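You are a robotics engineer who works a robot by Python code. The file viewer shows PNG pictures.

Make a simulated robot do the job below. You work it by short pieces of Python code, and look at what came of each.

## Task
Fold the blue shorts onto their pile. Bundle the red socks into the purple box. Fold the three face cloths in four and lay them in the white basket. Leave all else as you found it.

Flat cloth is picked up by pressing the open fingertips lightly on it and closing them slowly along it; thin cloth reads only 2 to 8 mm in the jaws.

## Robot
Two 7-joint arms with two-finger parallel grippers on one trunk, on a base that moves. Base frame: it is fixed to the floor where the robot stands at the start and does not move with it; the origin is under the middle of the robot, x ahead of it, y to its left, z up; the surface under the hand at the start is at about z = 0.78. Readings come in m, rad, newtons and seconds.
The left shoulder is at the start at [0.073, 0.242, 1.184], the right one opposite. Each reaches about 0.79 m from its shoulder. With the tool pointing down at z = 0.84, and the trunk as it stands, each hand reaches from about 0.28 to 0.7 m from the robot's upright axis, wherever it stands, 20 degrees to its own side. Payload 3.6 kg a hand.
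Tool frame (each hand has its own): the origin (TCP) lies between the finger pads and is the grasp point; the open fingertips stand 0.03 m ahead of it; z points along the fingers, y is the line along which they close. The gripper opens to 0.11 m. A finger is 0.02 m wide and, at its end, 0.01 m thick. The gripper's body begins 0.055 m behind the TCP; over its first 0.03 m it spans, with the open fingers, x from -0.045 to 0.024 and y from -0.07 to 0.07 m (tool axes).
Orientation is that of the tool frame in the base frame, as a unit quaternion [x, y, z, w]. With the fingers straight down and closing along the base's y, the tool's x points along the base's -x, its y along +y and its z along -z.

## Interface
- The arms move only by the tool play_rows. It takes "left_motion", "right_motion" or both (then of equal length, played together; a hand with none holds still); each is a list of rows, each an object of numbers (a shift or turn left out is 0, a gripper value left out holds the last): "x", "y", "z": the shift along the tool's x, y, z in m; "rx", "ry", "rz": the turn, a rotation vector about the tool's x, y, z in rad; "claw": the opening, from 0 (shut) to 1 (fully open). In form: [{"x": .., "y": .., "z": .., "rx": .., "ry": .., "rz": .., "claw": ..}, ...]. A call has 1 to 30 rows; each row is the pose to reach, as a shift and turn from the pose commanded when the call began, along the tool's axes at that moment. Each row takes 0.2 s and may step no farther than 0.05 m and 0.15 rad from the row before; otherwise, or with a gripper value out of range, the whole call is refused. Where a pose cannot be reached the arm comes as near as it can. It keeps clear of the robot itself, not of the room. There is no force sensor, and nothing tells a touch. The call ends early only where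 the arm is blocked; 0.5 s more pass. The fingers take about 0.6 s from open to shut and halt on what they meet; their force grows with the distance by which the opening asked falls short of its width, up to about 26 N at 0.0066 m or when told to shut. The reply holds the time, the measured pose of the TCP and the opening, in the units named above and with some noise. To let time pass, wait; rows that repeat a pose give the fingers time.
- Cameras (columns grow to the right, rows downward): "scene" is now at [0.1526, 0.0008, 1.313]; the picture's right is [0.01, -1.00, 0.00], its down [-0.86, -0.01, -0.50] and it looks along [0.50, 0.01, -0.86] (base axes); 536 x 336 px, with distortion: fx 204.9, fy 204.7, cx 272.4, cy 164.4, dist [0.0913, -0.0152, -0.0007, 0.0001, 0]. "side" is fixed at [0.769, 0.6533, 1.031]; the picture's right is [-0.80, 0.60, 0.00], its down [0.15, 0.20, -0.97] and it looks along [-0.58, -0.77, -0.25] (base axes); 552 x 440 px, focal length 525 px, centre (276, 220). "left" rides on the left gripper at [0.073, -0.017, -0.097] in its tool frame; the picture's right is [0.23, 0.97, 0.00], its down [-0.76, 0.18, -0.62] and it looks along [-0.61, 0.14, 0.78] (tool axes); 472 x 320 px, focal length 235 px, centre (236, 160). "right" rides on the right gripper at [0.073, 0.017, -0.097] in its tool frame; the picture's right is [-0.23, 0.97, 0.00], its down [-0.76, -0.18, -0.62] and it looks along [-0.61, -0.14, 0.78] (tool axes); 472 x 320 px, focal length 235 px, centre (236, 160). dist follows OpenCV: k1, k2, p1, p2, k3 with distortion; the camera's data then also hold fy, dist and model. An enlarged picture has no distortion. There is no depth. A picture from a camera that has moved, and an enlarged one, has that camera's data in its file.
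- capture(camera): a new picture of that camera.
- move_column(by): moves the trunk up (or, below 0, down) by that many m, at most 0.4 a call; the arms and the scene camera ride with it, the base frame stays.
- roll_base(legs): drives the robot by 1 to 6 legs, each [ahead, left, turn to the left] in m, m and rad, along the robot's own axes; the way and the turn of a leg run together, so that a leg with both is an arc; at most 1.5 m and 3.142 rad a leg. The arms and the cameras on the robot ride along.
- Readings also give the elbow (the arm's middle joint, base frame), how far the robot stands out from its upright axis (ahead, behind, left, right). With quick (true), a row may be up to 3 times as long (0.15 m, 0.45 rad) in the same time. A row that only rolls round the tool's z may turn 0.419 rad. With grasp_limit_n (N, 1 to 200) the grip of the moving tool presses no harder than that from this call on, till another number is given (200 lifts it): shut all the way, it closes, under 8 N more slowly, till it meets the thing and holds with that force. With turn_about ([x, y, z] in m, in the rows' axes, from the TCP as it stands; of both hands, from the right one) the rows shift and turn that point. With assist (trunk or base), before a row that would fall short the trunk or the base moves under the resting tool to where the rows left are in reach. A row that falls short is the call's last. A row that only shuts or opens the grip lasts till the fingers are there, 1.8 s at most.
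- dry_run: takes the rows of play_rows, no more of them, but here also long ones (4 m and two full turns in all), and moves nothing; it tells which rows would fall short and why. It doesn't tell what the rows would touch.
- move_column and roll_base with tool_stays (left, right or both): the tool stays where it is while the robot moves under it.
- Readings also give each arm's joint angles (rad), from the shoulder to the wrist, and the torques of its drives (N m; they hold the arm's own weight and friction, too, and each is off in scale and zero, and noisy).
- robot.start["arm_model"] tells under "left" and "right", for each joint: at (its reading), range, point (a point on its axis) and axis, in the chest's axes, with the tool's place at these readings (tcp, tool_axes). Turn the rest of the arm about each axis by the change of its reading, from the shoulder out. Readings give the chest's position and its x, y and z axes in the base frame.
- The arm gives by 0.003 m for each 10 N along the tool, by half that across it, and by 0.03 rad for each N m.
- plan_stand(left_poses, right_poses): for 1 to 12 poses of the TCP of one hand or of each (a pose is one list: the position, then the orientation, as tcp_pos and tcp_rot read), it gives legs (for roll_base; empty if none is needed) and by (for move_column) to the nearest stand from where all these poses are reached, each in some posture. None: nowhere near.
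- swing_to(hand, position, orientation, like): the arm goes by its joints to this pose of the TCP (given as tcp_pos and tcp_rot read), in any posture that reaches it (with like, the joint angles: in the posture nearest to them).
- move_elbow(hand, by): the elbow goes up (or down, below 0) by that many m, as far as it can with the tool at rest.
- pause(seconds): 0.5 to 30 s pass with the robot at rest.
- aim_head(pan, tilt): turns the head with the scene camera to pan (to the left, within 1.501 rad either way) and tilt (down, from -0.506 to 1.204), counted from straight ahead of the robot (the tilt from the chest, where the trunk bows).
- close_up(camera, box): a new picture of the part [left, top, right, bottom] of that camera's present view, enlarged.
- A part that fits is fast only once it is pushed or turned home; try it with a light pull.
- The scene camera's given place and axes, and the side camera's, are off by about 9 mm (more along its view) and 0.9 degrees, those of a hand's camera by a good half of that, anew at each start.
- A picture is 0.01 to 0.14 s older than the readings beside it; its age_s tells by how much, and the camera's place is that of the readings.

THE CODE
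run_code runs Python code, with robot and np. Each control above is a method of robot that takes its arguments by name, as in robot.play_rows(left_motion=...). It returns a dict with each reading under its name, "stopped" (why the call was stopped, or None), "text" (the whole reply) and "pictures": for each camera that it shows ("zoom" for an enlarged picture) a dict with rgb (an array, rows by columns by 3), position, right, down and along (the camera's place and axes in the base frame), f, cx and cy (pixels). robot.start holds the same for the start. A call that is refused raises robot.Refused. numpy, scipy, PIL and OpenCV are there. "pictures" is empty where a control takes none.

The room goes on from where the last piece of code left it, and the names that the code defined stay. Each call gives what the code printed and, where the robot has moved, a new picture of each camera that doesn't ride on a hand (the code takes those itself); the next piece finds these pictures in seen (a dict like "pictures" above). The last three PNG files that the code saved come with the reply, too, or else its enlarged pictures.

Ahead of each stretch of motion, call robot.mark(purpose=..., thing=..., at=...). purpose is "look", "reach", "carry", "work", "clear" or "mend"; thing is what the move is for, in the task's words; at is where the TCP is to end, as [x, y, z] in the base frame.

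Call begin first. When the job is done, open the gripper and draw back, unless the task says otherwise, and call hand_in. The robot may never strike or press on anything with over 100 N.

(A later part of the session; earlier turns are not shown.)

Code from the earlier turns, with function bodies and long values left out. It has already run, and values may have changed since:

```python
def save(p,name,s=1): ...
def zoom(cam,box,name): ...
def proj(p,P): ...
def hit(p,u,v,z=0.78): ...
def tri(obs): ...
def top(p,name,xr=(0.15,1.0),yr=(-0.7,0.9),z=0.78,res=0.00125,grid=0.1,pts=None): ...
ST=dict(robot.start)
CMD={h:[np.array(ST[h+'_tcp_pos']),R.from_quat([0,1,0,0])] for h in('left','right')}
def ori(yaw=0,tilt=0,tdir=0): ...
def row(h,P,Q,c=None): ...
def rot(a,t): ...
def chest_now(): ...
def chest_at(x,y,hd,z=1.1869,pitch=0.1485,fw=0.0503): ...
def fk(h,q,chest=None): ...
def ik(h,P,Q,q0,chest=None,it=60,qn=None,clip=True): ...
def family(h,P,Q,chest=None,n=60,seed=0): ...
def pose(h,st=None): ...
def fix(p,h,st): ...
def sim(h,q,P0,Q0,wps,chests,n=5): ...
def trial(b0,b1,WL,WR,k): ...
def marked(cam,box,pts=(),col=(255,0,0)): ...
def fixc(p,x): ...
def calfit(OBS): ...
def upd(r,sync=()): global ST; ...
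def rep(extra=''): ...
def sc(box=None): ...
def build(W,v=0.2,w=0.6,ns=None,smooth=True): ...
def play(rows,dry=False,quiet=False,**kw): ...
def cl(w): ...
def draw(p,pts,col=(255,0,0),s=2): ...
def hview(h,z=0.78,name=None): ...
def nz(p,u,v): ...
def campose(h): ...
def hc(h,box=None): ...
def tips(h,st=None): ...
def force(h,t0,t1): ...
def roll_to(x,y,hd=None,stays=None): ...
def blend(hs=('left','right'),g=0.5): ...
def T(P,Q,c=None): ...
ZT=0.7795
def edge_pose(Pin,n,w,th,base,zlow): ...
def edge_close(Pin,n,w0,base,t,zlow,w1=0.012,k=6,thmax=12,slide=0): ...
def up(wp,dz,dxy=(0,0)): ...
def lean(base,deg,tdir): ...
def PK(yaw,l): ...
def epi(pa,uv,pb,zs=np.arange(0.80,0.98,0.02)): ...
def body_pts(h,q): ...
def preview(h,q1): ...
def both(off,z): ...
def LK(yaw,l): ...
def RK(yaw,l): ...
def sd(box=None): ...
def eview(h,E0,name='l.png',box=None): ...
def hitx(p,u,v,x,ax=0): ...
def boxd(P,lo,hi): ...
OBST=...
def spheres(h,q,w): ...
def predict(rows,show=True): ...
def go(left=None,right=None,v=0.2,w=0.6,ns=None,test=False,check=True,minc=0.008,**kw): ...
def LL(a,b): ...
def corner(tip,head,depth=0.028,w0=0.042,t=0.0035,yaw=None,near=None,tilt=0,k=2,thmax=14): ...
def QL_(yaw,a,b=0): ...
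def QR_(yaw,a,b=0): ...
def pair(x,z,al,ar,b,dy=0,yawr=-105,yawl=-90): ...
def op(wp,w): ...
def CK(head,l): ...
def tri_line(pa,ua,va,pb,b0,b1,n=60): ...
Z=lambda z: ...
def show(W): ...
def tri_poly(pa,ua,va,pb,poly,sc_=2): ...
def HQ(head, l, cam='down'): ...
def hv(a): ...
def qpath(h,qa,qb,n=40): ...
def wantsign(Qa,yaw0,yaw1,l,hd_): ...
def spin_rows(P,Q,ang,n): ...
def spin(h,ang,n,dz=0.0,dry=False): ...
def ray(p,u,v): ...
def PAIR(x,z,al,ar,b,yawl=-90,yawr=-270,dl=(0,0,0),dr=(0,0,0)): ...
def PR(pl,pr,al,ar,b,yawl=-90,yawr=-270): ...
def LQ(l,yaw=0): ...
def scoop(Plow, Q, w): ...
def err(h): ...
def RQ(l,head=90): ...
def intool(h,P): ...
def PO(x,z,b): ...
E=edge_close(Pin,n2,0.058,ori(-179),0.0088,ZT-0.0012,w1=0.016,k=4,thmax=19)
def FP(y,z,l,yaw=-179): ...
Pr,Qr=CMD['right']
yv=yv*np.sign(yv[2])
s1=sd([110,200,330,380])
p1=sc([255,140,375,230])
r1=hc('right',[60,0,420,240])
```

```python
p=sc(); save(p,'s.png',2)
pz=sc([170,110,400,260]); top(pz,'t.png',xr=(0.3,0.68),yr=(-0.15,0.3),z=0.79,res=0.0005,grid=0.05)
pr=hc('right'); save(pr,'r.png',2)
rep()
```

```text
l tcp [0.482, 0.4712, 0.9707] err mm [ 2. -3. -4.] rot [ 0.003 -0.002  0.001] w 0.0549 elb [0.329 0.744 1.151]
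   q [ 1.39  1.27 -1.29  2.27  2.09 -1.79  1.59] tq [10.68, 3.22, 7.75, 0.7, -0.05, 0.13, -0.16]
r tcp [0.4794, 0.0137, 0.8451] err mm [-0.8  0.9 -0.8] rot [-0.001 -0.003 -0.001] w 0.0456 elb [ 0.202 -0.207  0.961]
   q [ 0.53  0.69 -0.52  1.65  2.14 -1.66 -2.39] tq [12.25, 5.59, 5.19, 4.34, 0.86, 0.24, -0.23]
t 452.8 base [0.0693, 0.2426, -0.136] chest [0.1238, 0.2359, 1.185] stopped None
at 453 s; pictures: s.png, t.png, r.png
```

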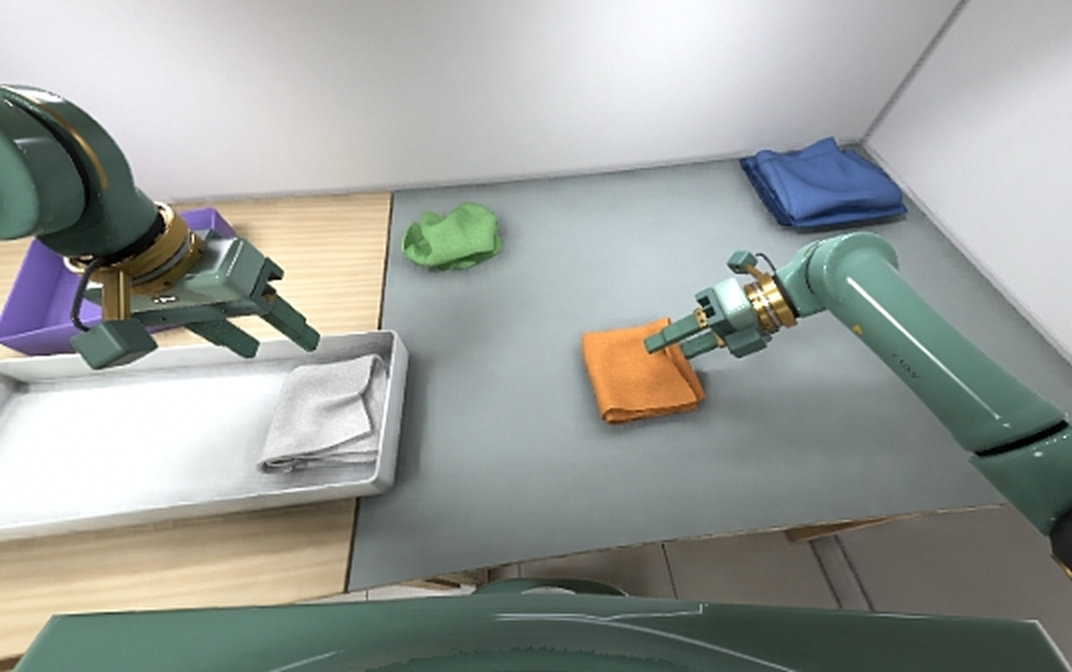

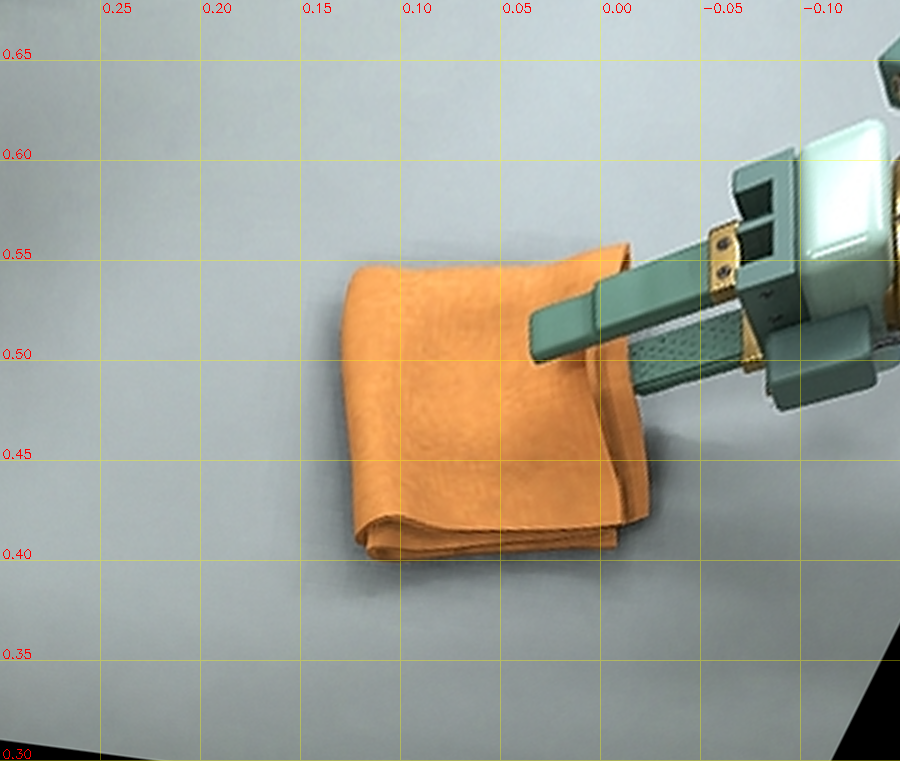

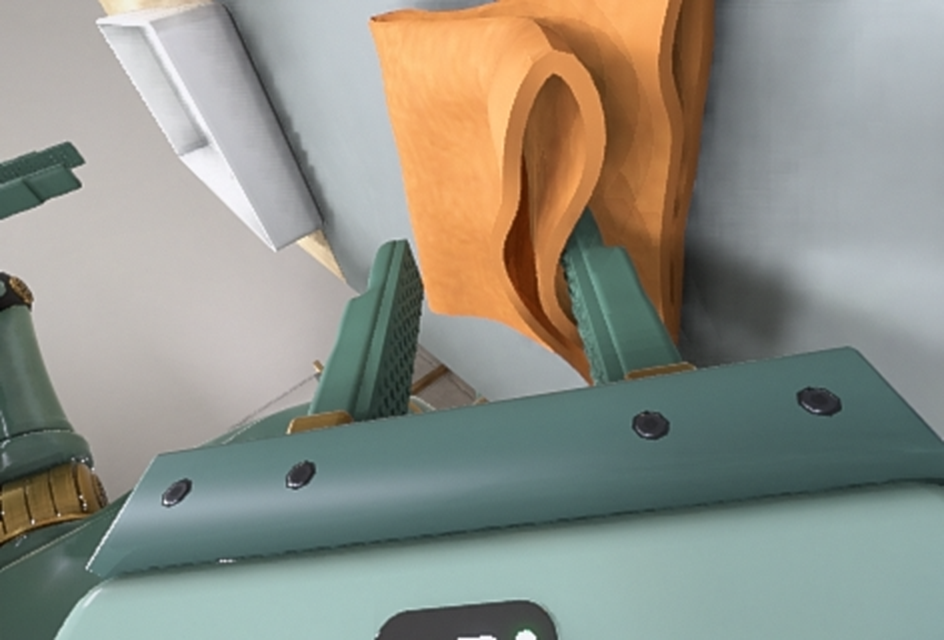

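```python
Pr,Qr=CMD['right']
Wr=[(Pr+[-0.002,-0.042,0.005],Qr,cl(0.046)),T([0.47,-0.075,0.86],lean(ori(-179),42,91),cl(0.046)),T([0.49,-0.085,0.91],lean(ori(-185),32,85),cl(0.04))]
Wl=[T([0.48,0.40,0.945],lean(ori(-3),10,-90),cl(0.055)),T([0.477,0.26,0.92],lean(ori(0),13,-90),cl(0.055)),T([0.475,0.16,0.865],lean(ori(3),14,-90),cl(0.055))]
go(left=Wl,right=Wr,v=0.16,test=True)
```

```text
pred l [ 1.322  0.312 -1.466  1.842  1.696 -1.685  2.195] elb [0.465 0.502 1.067] err 0.000 marg 0.24
pred r [ 0.774  0.983 -0.563  1.765  2.227 -1.867 -2.066] elb [ 0.204 -0.272  1.046] err 0.000 marg 0.56
clear {'table': (0.045, 'r', 'body', 0)}
dry 12 rows: every row is in reach
at 453 s; pictures: scene, side
```

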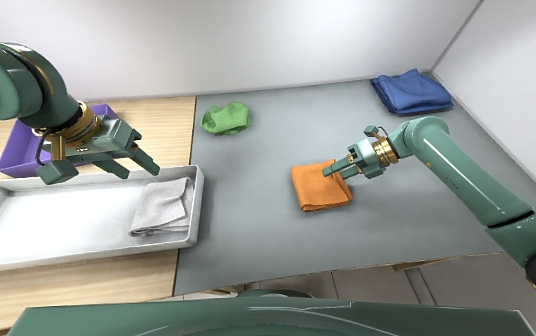

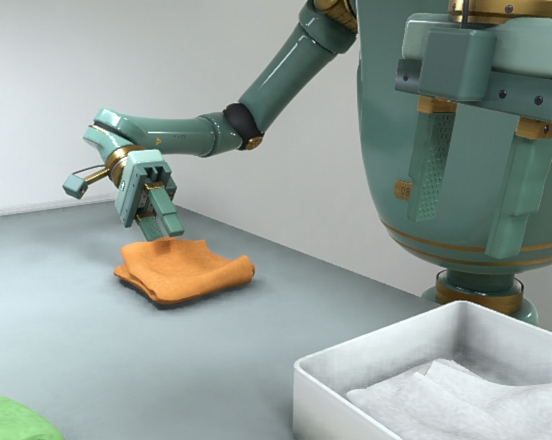

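```python
robot.mark(purpose='reach',thing='orange face cloth',at=[0.475,0.167,0.894])
go(left=Wl,right=Wr,v=[0.16,0.2,0.18])
pz=sc([170,110,400,260]); top(pz,'t.png',xr=(0.3,0.68),yr=(-0.15,0.3),z=0.79,res=0.0005,grid=0.05)
pl=hc('left'); save(pl,'l.png',2)
pr=hc('right'); save(pr,'r.png',2)
```

```text
clear {'table': (0.045, 'r', 'body', 0)}
dry 11 rows: every row is in reach
l tcp [0.4767, 0.1666, 0.8869] err mm [ 1.7 -0.7 -7.2] rot [ 0.006 -0.004 -0.001] w 0.0549 elb [0.464 0.502 1.064]
   q [ 1.32  0.3  -1.48  1.82  1.68 -1.67  2.18] tq [15.22, -0.47, 7.92, 2.23, -0.19, 0.25, -0.13]
r tcp [0.4874, -0.0995, 0.9334] err mm [-1.2  1.3 -2. ] rot [ 0.003 -0.002 -0.001] w 0.0405 elb [ 0.2   -0.272  1.046]
   q [ 0.76  0.98 -0.56  1.77  2.22 -1.86 -2.07] tq [11.41, 7.41, 6.12, 2.54, 0.52, 0.33, -0.23]
t 455.6 base [0.0693, 0.2426, -0.136] chest [0.1236, 0.236, 1.1853] stopped None
at 456 s; pictures: scene, side, t.png, l.png, r.png
```

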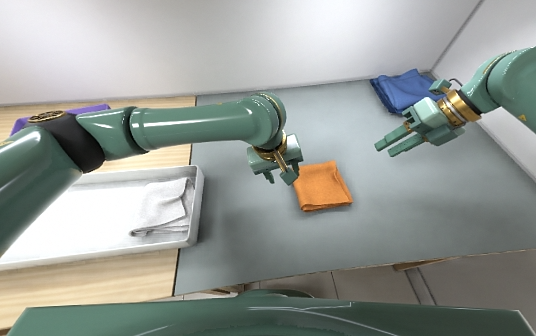

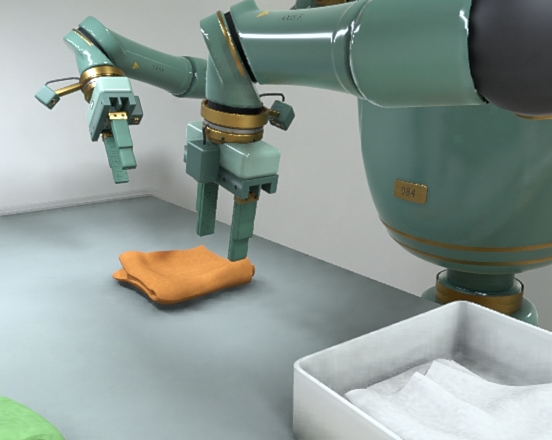

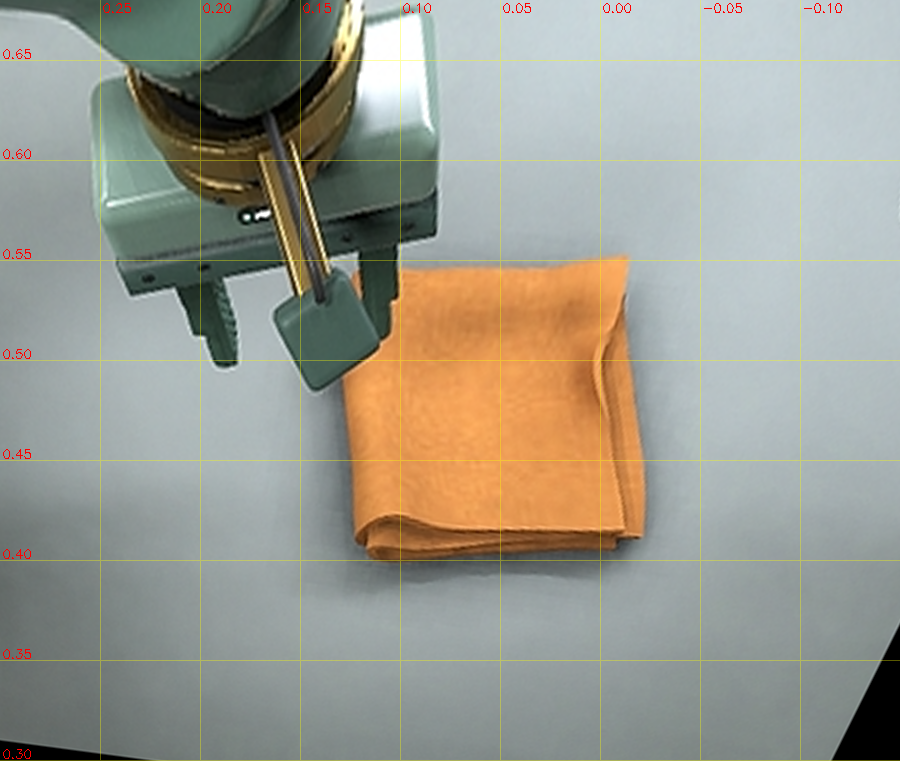

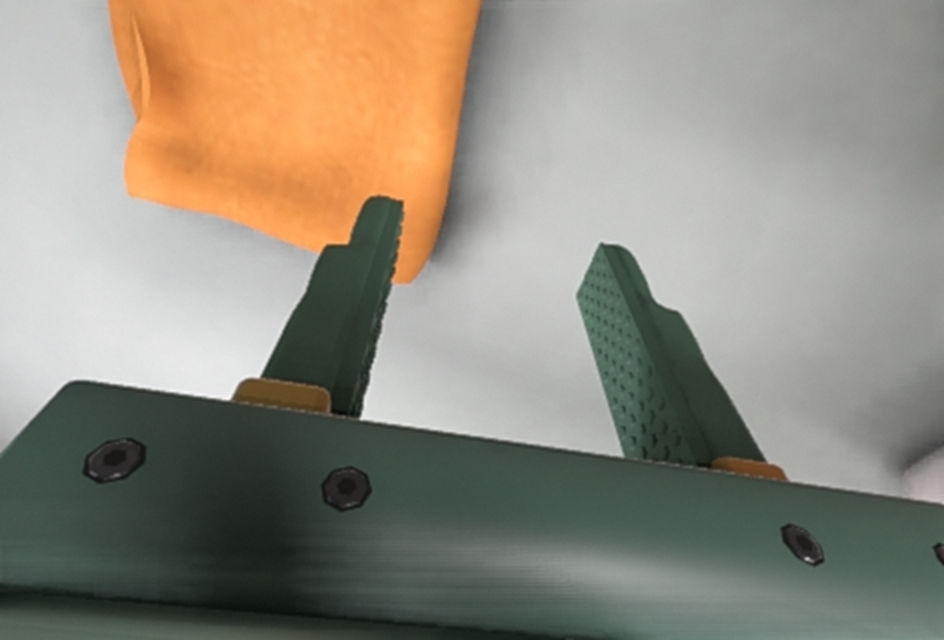

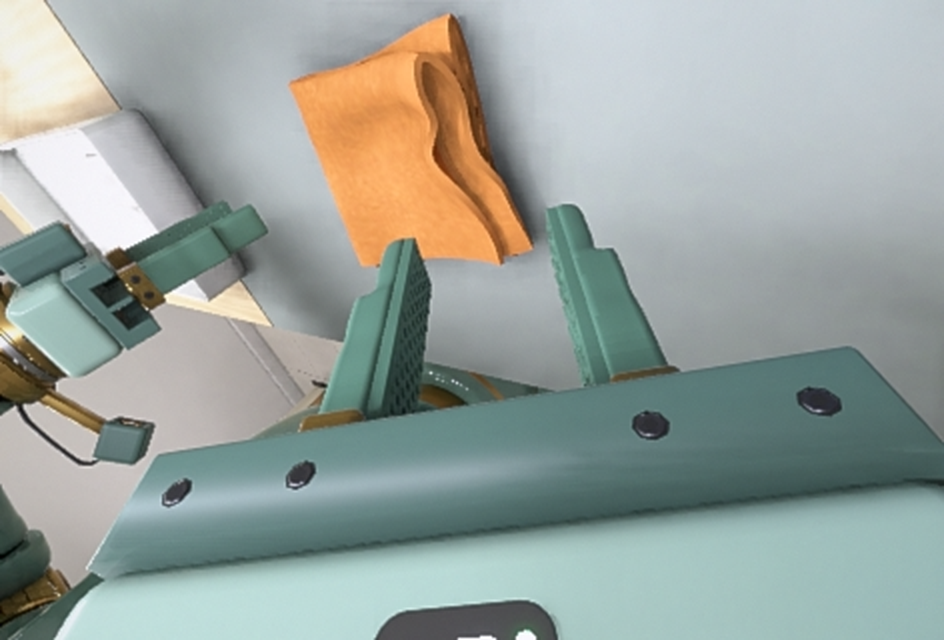

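```python
for (u,v) in [(481,2),(465,80),(455,150),(445,215),(432,255),(412,282)]:
    print(np.round(hit(pl,u/2,v/2,0.793),4))
print('far edge',[np.round(hit(pl,u/2,v/2,0.795),4) for u,v in [(128,192),(220,215),(320,248)]])
top(pl,'t.png',xr=(0.38,0.6),yr=(-0.05,0.22),z=0.793,res=0.0003,grid=0.02)
q=sd([90,220,290,330]); save(q,'sd.png',1)
print(err('left'), CMD['left'][0])
```

```text
[0.425 0.124 0.793]
[0.45  0.125 0.793]
[0.475 0.128 0.793]
[0.504 0.131 0.793]
[0.525 0.13  0.793]
[0.544 0.124 0.793]
far edge [array([ 0.553, -0.027,  0.795]), array([0.546, 0.024, 0.795]), array([0.543, 0.077, 0.795])]
[ 0.002 -0.001 -0.007] [0.475 0.167 0.894]
at 456 s; pictures: t.png, sd.png
```

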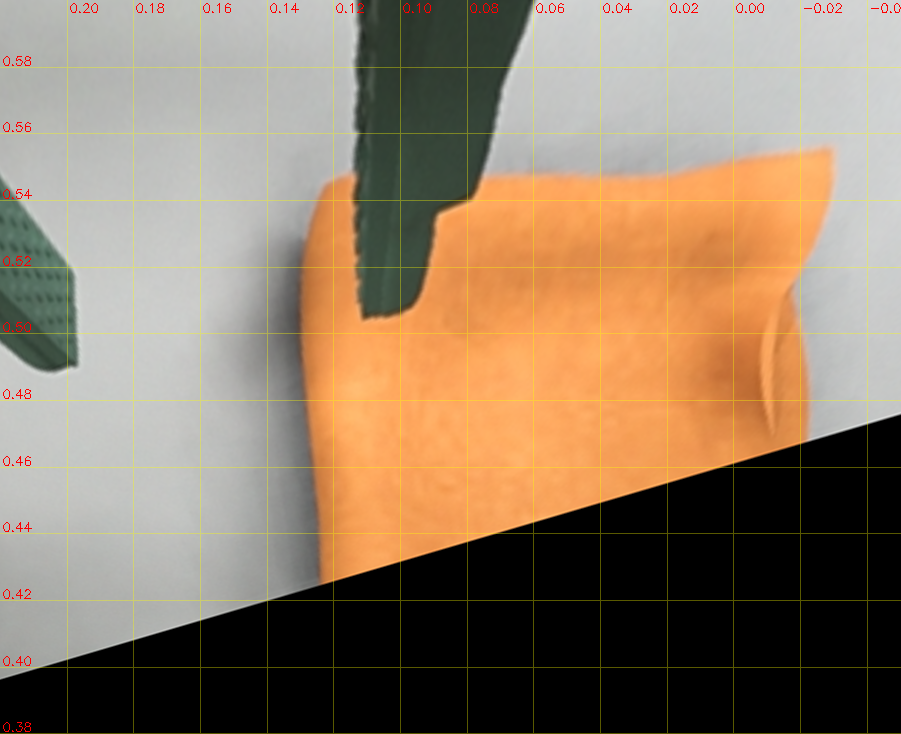

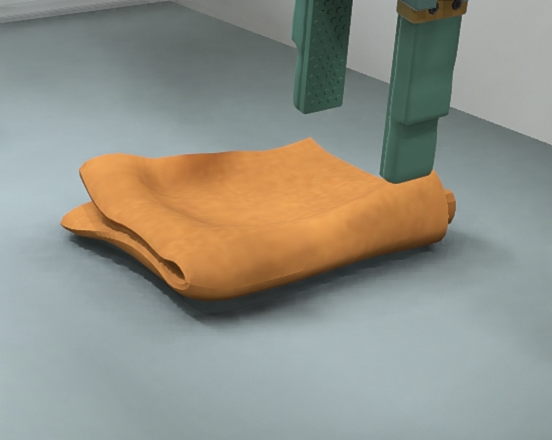

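```python
n=hv(93.4)[:2]; eL=np.array([0.0017,-0.001,-0.007])
Wg=edge_close(np.array([0.474,0.128])-n*0.034,n,0.052,ori(3.4),0.018,ZT+0.0005,w1=0.022,k=4,thmax=30)
show(Wg)
Wg=[(P-eL,Q,c) for P,Q,c in Wg]
robot.mark(purpose='reach',thing='orange face cloth',at=(Wg[-1][0]+eL).tolist())
go(left=[up(Wg[0],0.03),Wg[0]],v=[0.15,0.08],minc=0.0)
q=sd([90,220,290,330]); save(q,'sd.png',1)
pl=hc('left'); save(pl,'l.png',2)
```

```text
tip [0.475 0.119 0.79 ] z [ 0.02 -0.31 -0.95] x [-1.   -0.06 -0.  ] w 0.052 f+ [0.473 0.143 0.782] f- [0.476 0.094 0.798]
tip [0.475 0.115 0.79 ] z [ 0.02 -0.36 -0.93] x [-1.   -0.06 -0.  ] w 0.044 f+ [0.474 0.136 0.782] f- [0.476 0.094 0.798]
tip [0.475 0.111 0.79 ] z [ 0.02 -0.42 -0.91] x [-1.   -0.06 -0.  ] w 0.037 f+ [0.474 0.128 0.782] f- [0.476 0.094 0.798]
tip [0.475 0.107 0.79 ] z [ 0.03 -0.5  -0.87] x [-1.   -0.06 -0.  ] w 0.030 f+ [0.474 0.12  0.783] f- [0.476 0.094 0.798]
tip [0.475 0.104 0.788] z [ 0.03 -0.5  -0.87] x [-1.   -0.06 -0.  ] w 0.022 f+ [0.475 0.113 0.783] f- [0.476 0.094 0.794]
clear {}
dry 4 rows: every row is in reach
l tcp [0.474, 0.1284, 0.8207] err mm [ 1.7 -0.6 -4.7] rot [ 0.008  0.001 -0.001] w 0.0518 elb [0.443 0.475 1.019]
   q [ 1.15  0.21 -1.49  1.66  1.44 -1.5   2.05] tq [14.69, -1.98, 7.5, 3.74, -0.25, 0.3, -0.02]
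r tcp [0.4875, -0.0999, 0.9331] err mm [-1.1  0.9 -2.3] rot [ 0.003 -0.004 -0.001] w 0.0405 elb [ 0.2   -0.272  1.046]
   q [ 0.76  0.99 -0.56  1.77  2.22 -1.86 -2.07] tq [12.23, 6.39, 6.29, 2.84, 0.47, 0.29, -0.18]
t 456.8 base [0.0693, 0.2426, -0.136] chest [0.1237, 0.2355, 1.1853] stopped None
at 457 s; pictures: scene, side, sd.png, l.png
```

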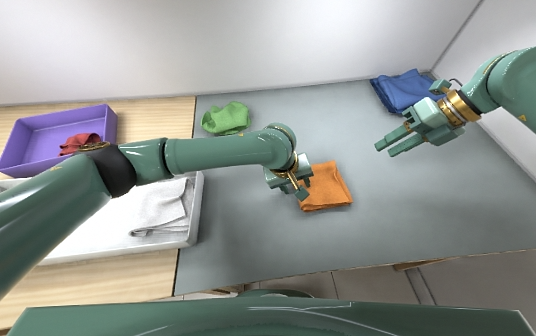

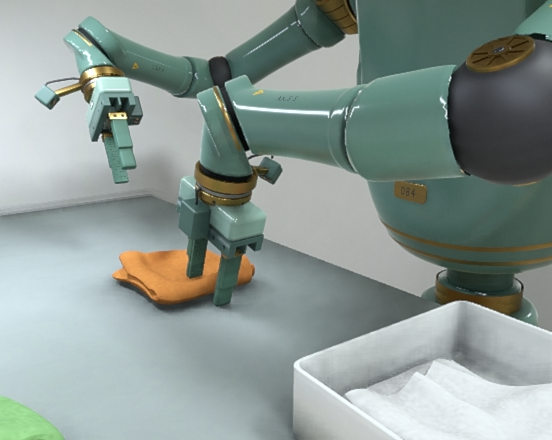

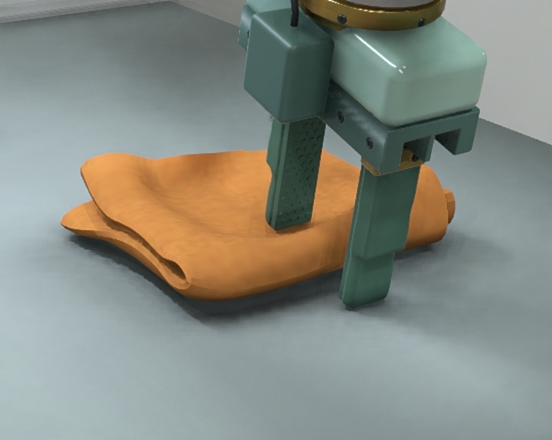

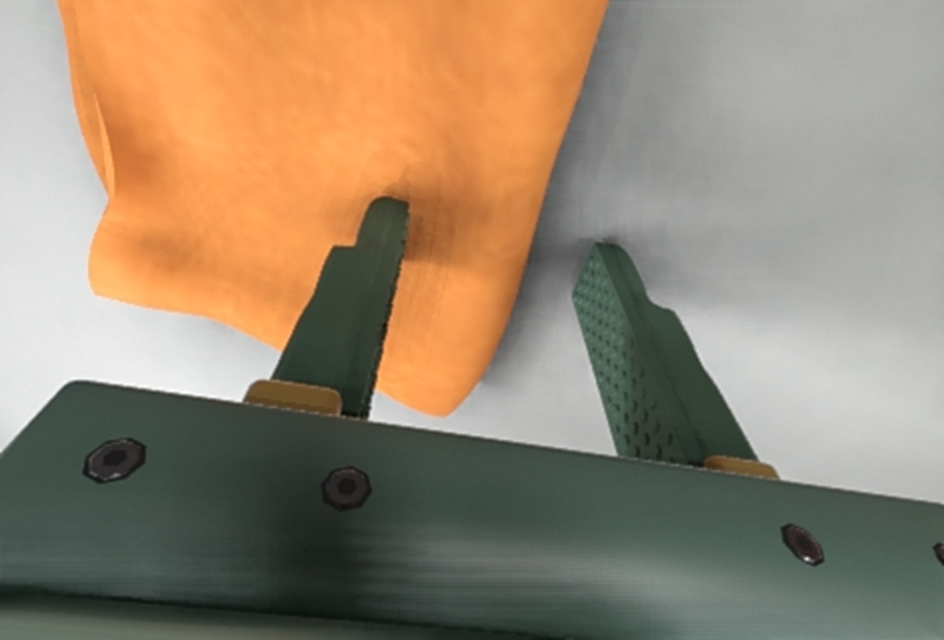

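```python
Wc=[(P+[0,0,-0.0022],Q,c) for P,Q,c in Wg[1:]]
P,Q,c=Wc[-1]
Wc+=[(P+[0,-0.003,0.0005],Q,0.0),(P+[0,-0.003,0.001],Q,0.0),(P+[0,-0.008,0.035],Q,0.0)]
robot.mark(purpose='reach',thing='orange face cloth',at=(P+eL).tolist())
go(left=Wc,v=0.1,ns=[2,2,2,2,2,2,2],minc=0.0)
q=sd([90,190,290,330]); save(q,'sd.png',1)
pl=hc('left'); save(pl,'l.png',2)
pr=hc('right'); save(pr,'r.png',2)
```

```text
clear {}
dry 14 rows: every row is in reach
l tcp [0.4755, 0.1103, 0.8487] err mm [ 2.6 -1.2 -5.6] rot [ 0.003  0.003 -0.002] w 0.0095 elb [0.433 0.49  1.01 ]
   q [ 1.1   0.27 -1.41  1.74  1.34 -1.33  1.96] tq [15.47, -1.0, 7.96, 4.3, -0.16, 0.39, -0.2]
r tcp [0.4882, -0.1002, 0.9338] err mm [-0.4  0.6 -1.6] rot [ 0.003 -0.004 -0.001] w 0.0405 elb [ 0.2   -0.272  1.046]
   q [ 0.76  0.99 -0.56  1.77  2.22 -1.86 -2.07] tq [12.22, 6.96, 6.17, 2.67, 0.5, 0.28, -0.16]
t 460.0 base [0.0693, 0.2426, -0.136] chest [0.1237, 0.2355, 1.1852] stopped None
at 460 s; pictures: scene, side, sd.png, l.png, r.png
```

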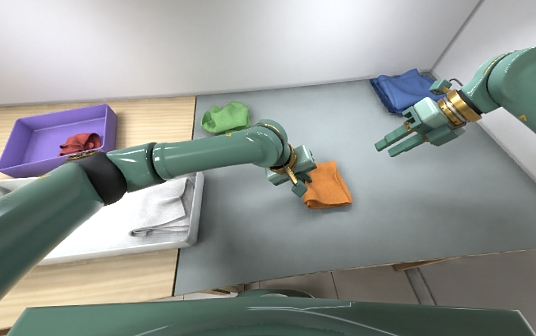

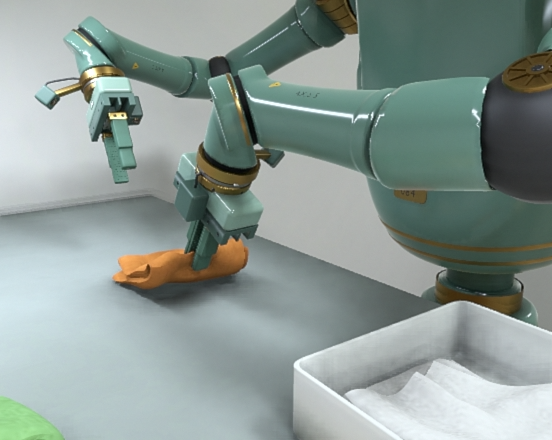

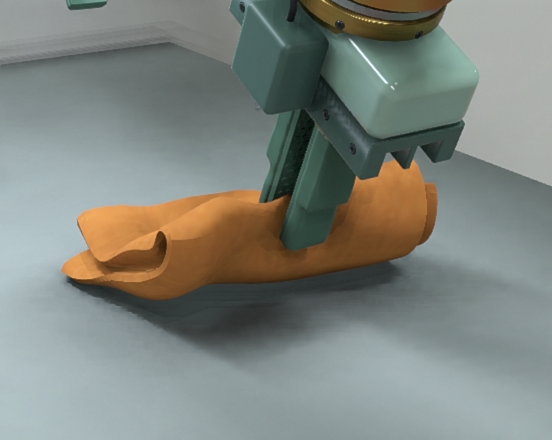

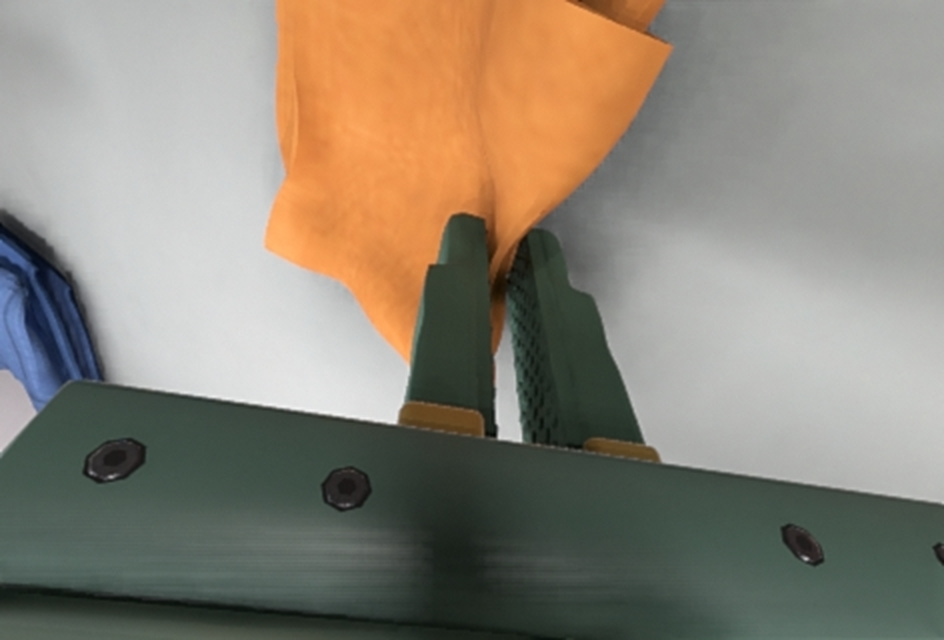

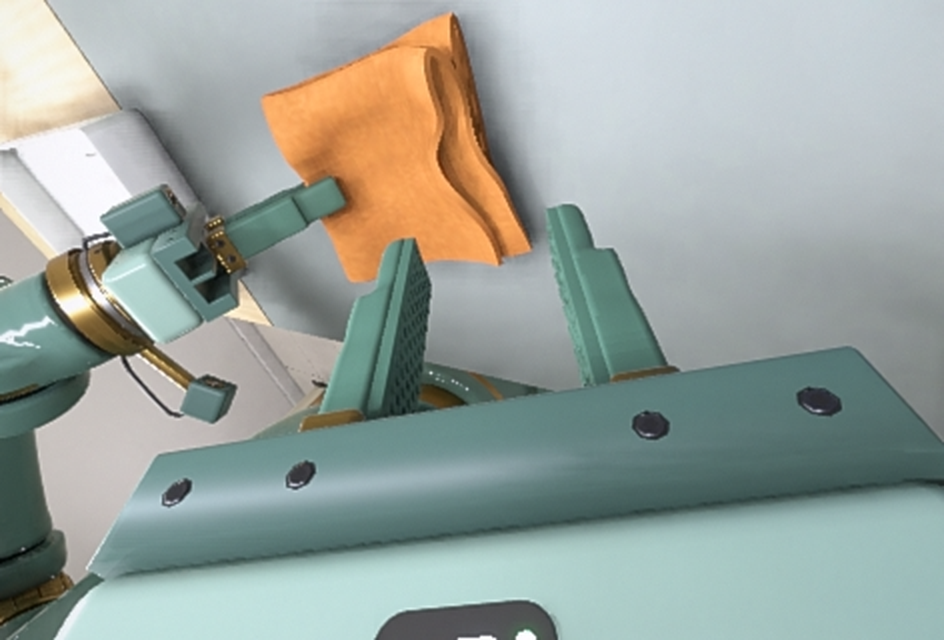

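```python
pz=sc([275,150,365,215]); save(pz,'z.png',2)
q=hc('left',[190,70,310,200]); save(q,'lz.png',2)
```

```text
at 460 s; pictures: z.png, lz.png
```

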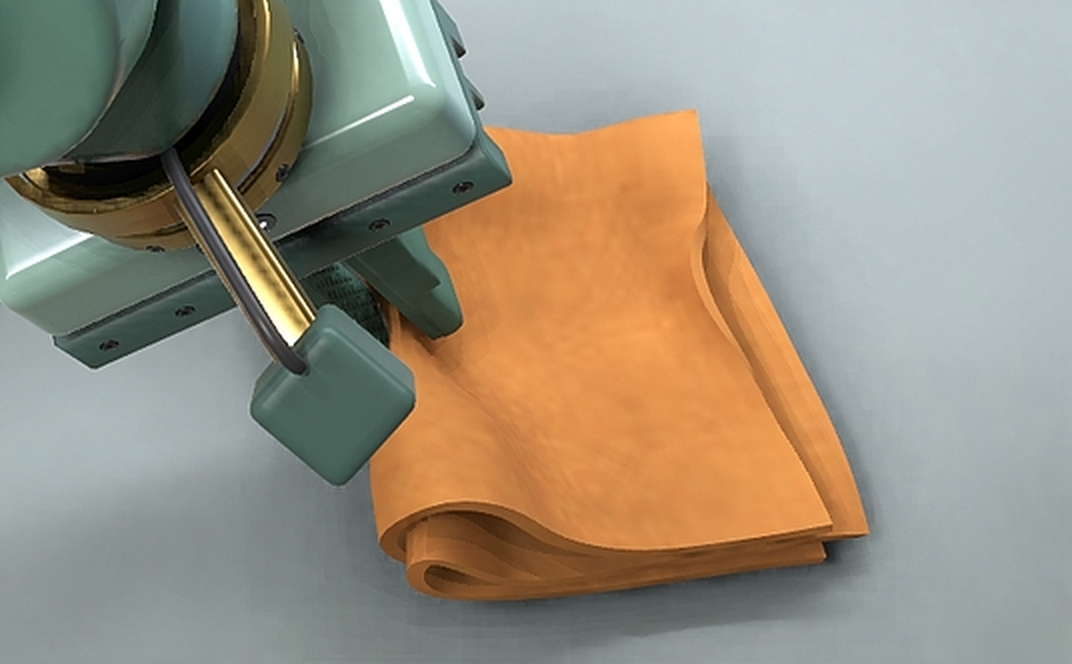

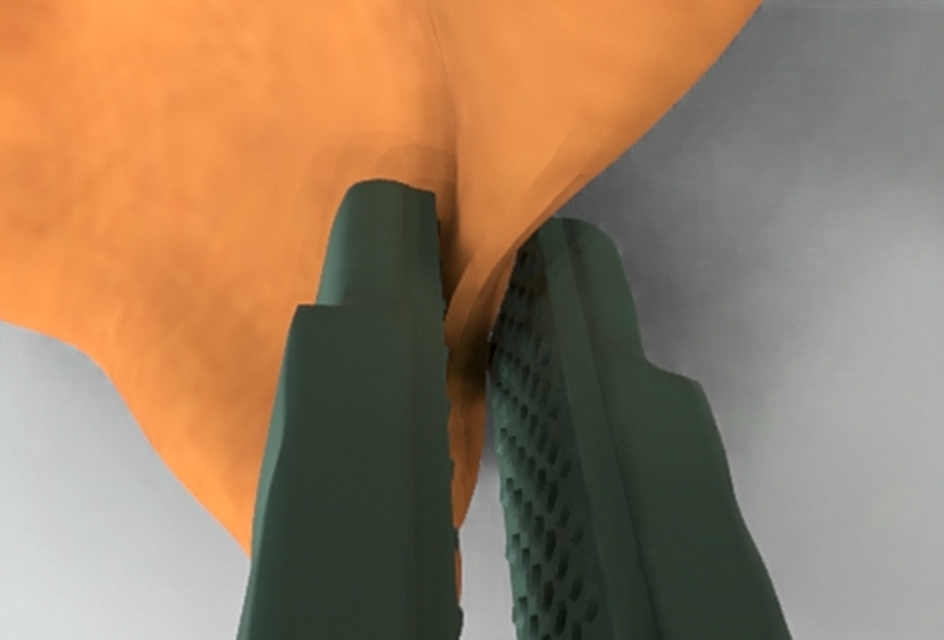

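```python
robot.mark(purpose='carry',thing='orange face cloth',at=[0.474,0.11,0.96])
go(left=[T([0.474,0.088,0.875],LQ(24,3)),T([0.473,0.10,0.935],LQ(14,2))],v=0.13)
pz=sc([255,130,365,215]); save(pz,'z.png',2)
q=sd([90,150,330,330]); save(q,'sd.png',1)
pr=hc('right'); save(pr,'r.png',2)
```

```text
clear {}
dry 5 rows: every row is in reach
l tcp [0.4773, 0.1064, 0.958] err mm [ 4.6 -0.9 -6.1] rot [ 0.002 -0.001  0.006] w 0.0095 elb [0.48  0.438 1.113]
   q [ 1.48  0.12 -1.43  1.7   1.85 -1.77  2.27] tq [16.0, -1.67, 8.45, 1.5, -0.24, 0.16, -0.19]
r tcp [0.4881, -0.1001, 0.9338] err mm [-0.5  0.7 -1.6] rot [ 0.003 -0.004 -0.001] w 0.0405 elb [ 0.203 -0.275  1.042]
   q [ 0.76  0.99 -0.56  1.78  2.22 -1.86 -2.07] tq [12.15, 6.56, 6.16, 2.55, 0.52, 0.31, -0.18]
t 461.9 base [0.0693, 0.2426, -0.136] chest [0.1239, 0.2355, 1.1844] stopped None
at 463 s; pictures: scene, side, z.png, sd.png, r.png
```

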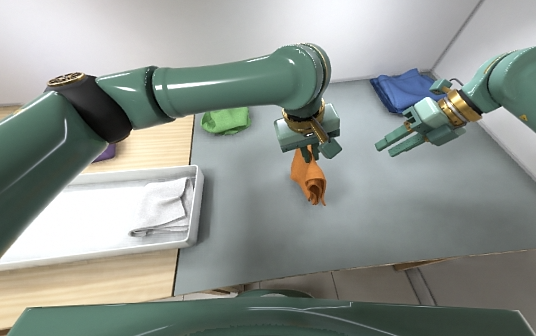

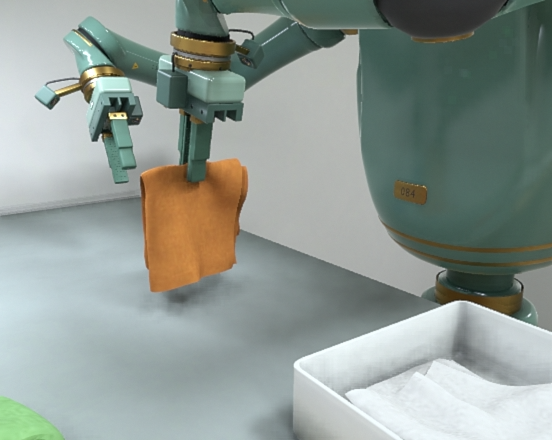

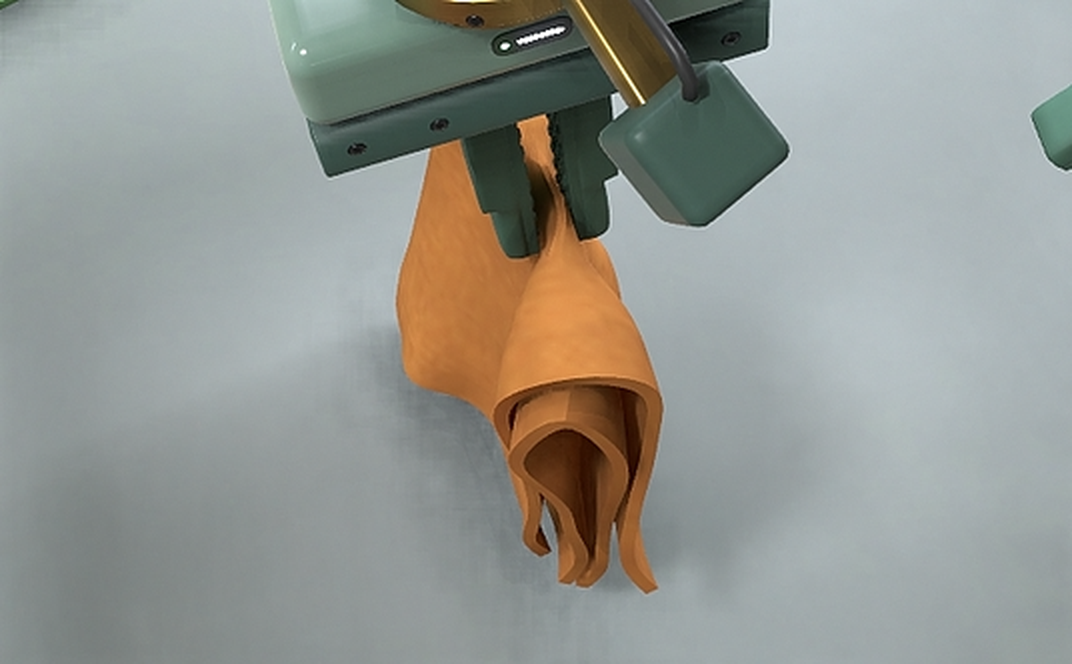

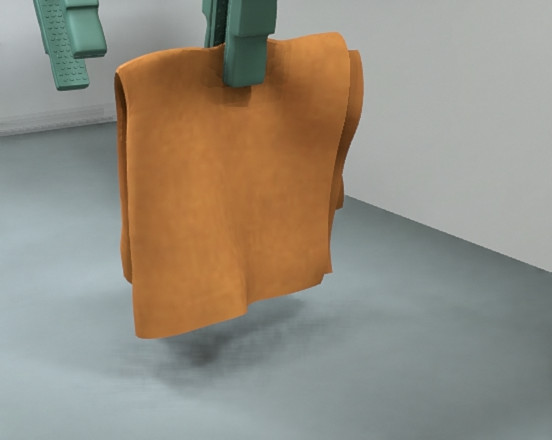

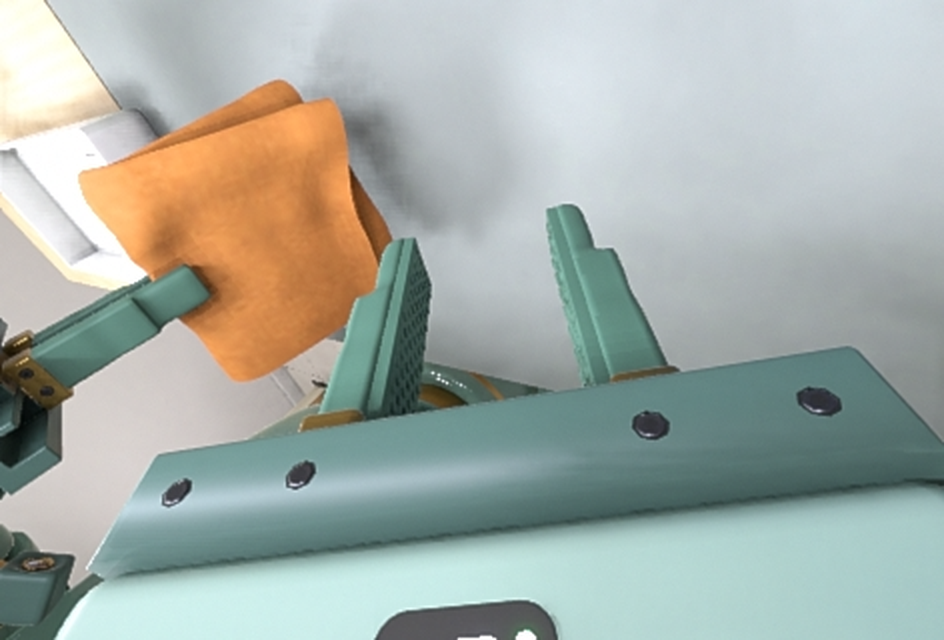

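```python
print({k:(np.round(a,3).tolist(),np.round(b,3).tolist()) for k,(a,b) in OBST.items()})
q=sd([90,150,330,330])
def hity(p,u,v,y):
    d=ray(p,u,v);return p['position']+d*(y-p['position'][1])/d[1]
for u,v in [(140,337),(246,314),(322,284),(237,86),(235,38)]: print(np.round(hity(q,u,v,0.108),4))
pb=sc([0,150,220,290]); top(pb,'t.png',xr=(0.32,0.62),yr=(0.35,0.92),z=0.79,res=0.0006,grid=0.05)
y0=0.562
eL=np.array([0.003,-0.002,-0.005])
def TL(P,Q,c=None): return T(np.array(P)-eL,Q,c)
W1=[TL([0.474,0.20,0.975],LQ(12,1)),TL([0.47,0.33,1.0],LQ(12)),TL([0.468,0.46,1.0],LQ(14)),TL([0.468,0.55,0.975],LQ(18)),TL([0.468,y0+0.014,0.932],LQ(22))]
go(left=W1,v=0.2,test=True)
```

```text
{'shelf': ([0.598, -0.6, 1.222], [1.0, 1.15, 1.62]), 'wallR': ([-1, -1, 0], [1.0, -0.543, 2.0]), 'wallB': ([0.928, -1.0, 0.0], [2, 2, 2]), 'basketN': ([0.355, 0.385, 0.78], [0.375, 0.885, 0.84]), 'basketF': ([0.555, 0.385, 0.78], [0.575, 0.885, 0.84]), 'basketR': ([0.355, 0.385, 0.78], [0.565, 0.395, 0.84]), 'basketL': ([0.37, 0.868, 0.78], [0.575, 0.885, 0.84]), 'table': ([0.26, -0.52, 0.7], [0.93, 1.4, 0.78])}
[0.54  0.108 0.801]
[0.479 0.108 0.799]
[0.431 0.108 0.806]
[0.479 0.108 0.923]
[0.479 0.108 0.948]
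pred l [ 1.264  1.705 -1.297  2.109  2.285 -1.42   0.86 ] elb [0.209 0.784 1.195] err 0.000 marg 0.19
clear {}
dry 16 rows: every row is in reach
at 464 s; pictures: scene, side, t.png
```

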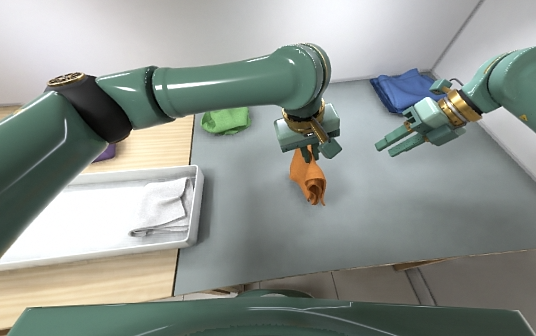

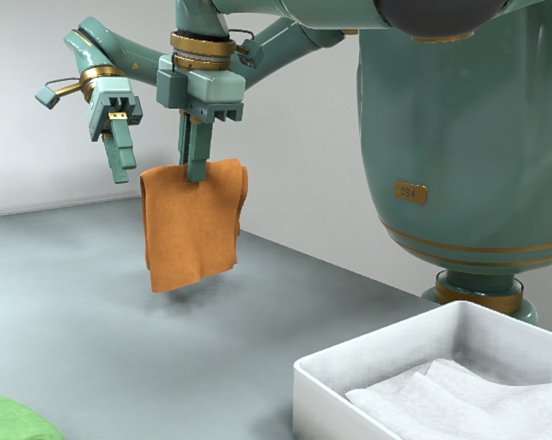

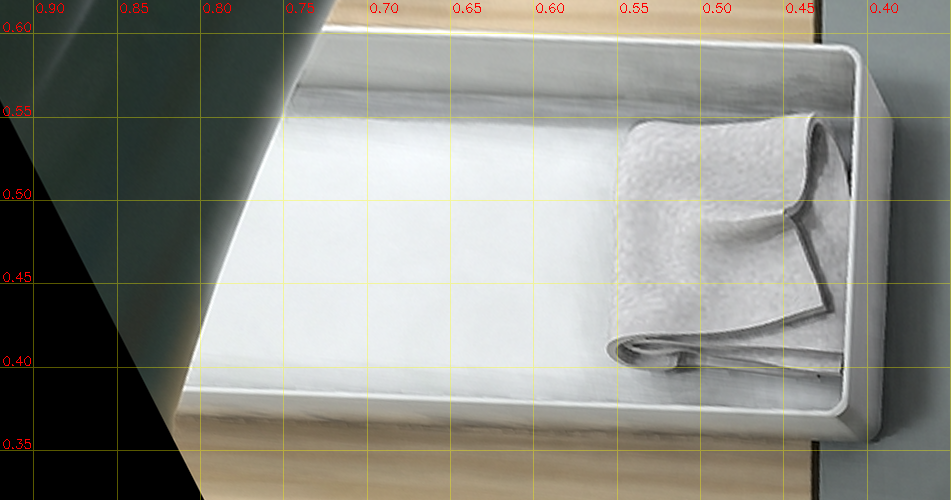

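```python
robot.mark(purpose='carry',thing='orange face cloth',at=[0.468,0.70,0.825])
W1=[TL([0.474,0.19,0.975],LQ(12,1)),TL([0.47,0.32,1.0],LQ(12)),TL([0.469,0.46,1.0],LQ(14,-1)),TL([0.469,0.55,0.98],LQ(18,-1.5)),TL([0.469,0.58,0.945],LQ(21,-1.5)),TL([0.469,0.582,0.918],LQ(22,-1.5))]
go(left=W1,v=[0.16,0.2,0.2,0.16,0.1,0.07])
pb=sc([0,120,220,290]); save(pb,'z.png',2)
pl=hc('left'); save(pl,'l.png',2)
```

```text
clear {}
dry 20 rows: every row is in reach
l tcp [0.4674, 0.5936, 0.9474] err mm [ 1.1 -1.6 -3.4] rot [0.012 0.    0.008] w 0.0094 elb [0.215 0.782 1.193]
   q [ 1.25  1.69 -1.34  2.08  2.24 -1.38  0.81] tq [7.5, 6.25, 8.12, 0.67, 0.25, 0.14, -0.09]
r tcp [0.4881, -0.0999, 0.9339] err mm [-0.5  0.9 -1.5] rot [ 0.003 -0.004 -0.001] w 0.0405 elb [ 0.204 -0.273  1.045]
   q [ 0.76  0.99 -0.56  1.77  2.22 -1.86 -2.07] tq [12.06, 6.69, 6.29, 3.11, 0.5, 0.29, -0.26]
t 468.7 base [0.0693, 0.2426, -0.136] chest [0.1236, 0.2358, 1.1851] stopped None
at 469 s; pictures: scene, side, z.png, l.png
```

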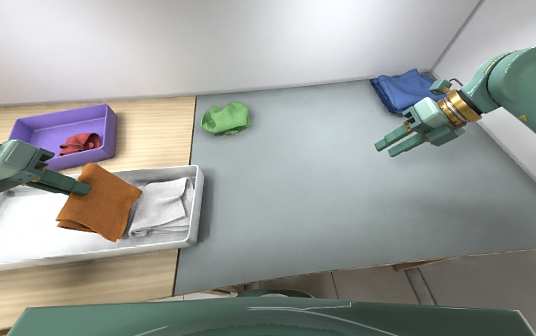

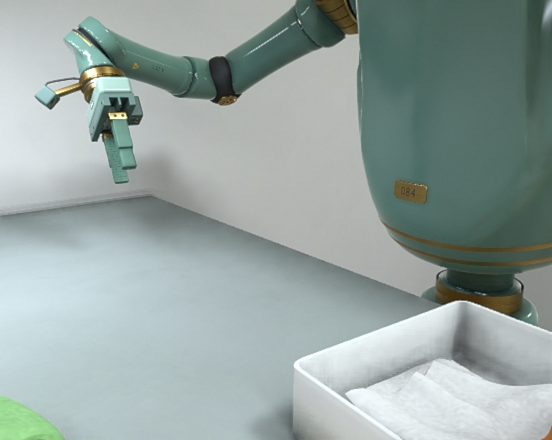

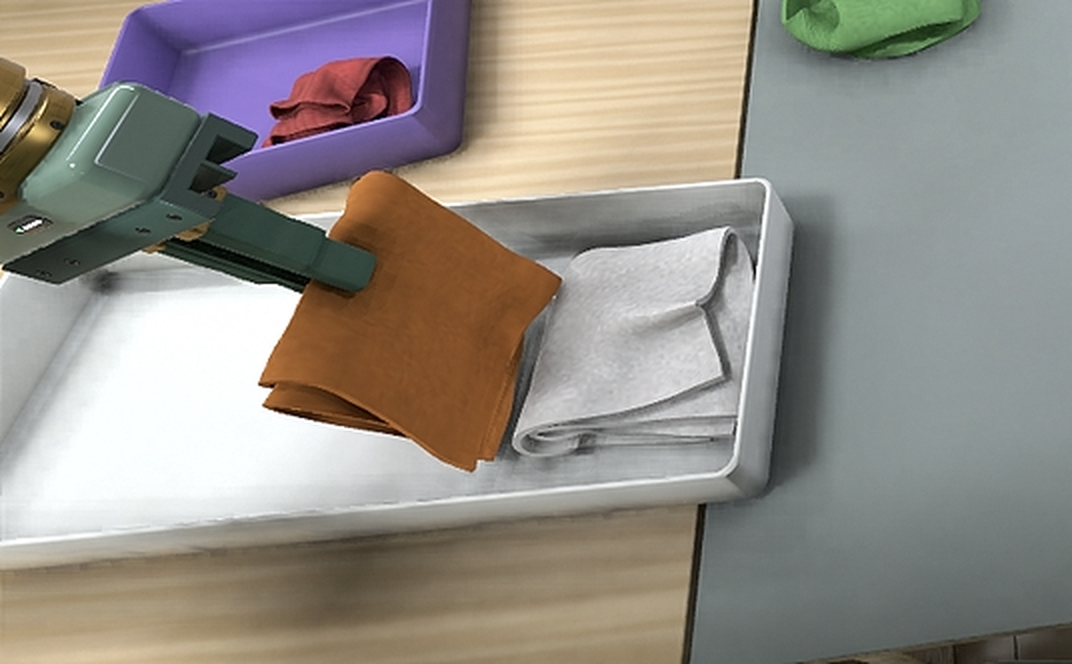

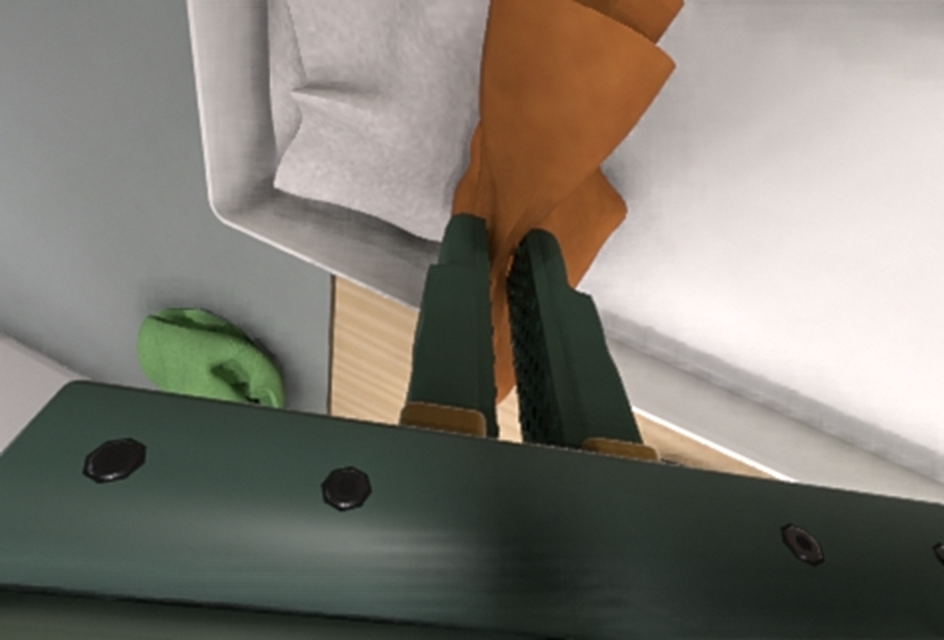

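```python
print('far low corner',np.round(hit(pl,624/2,212/2,0.797),4),'far top-half corner',np.round(hit(pl,455/2,205/2,0.80),4))
print('near',np.round(hit(pb,475/2,470/2,0.797),4),np.round(hit(pb,495/2,458/2,0.797),4),'far',np.round(hit(pb,560/2,278/2,0.80),4))
top(pl,'t.png',xr=(0.36,0.62),yr=(0.45,0.75),z=0.797,res=0.0004,grid=0.02)
```

```text
far low corner [0.488 0.616 0.797] far top-half corner [0.515 0.526 0.8  ]
near [0.392 0.57  0.797] [0.398 0.559 0.797] far [0.519 0.542 0.8  ]
at 469 s; pictures: t.png
```

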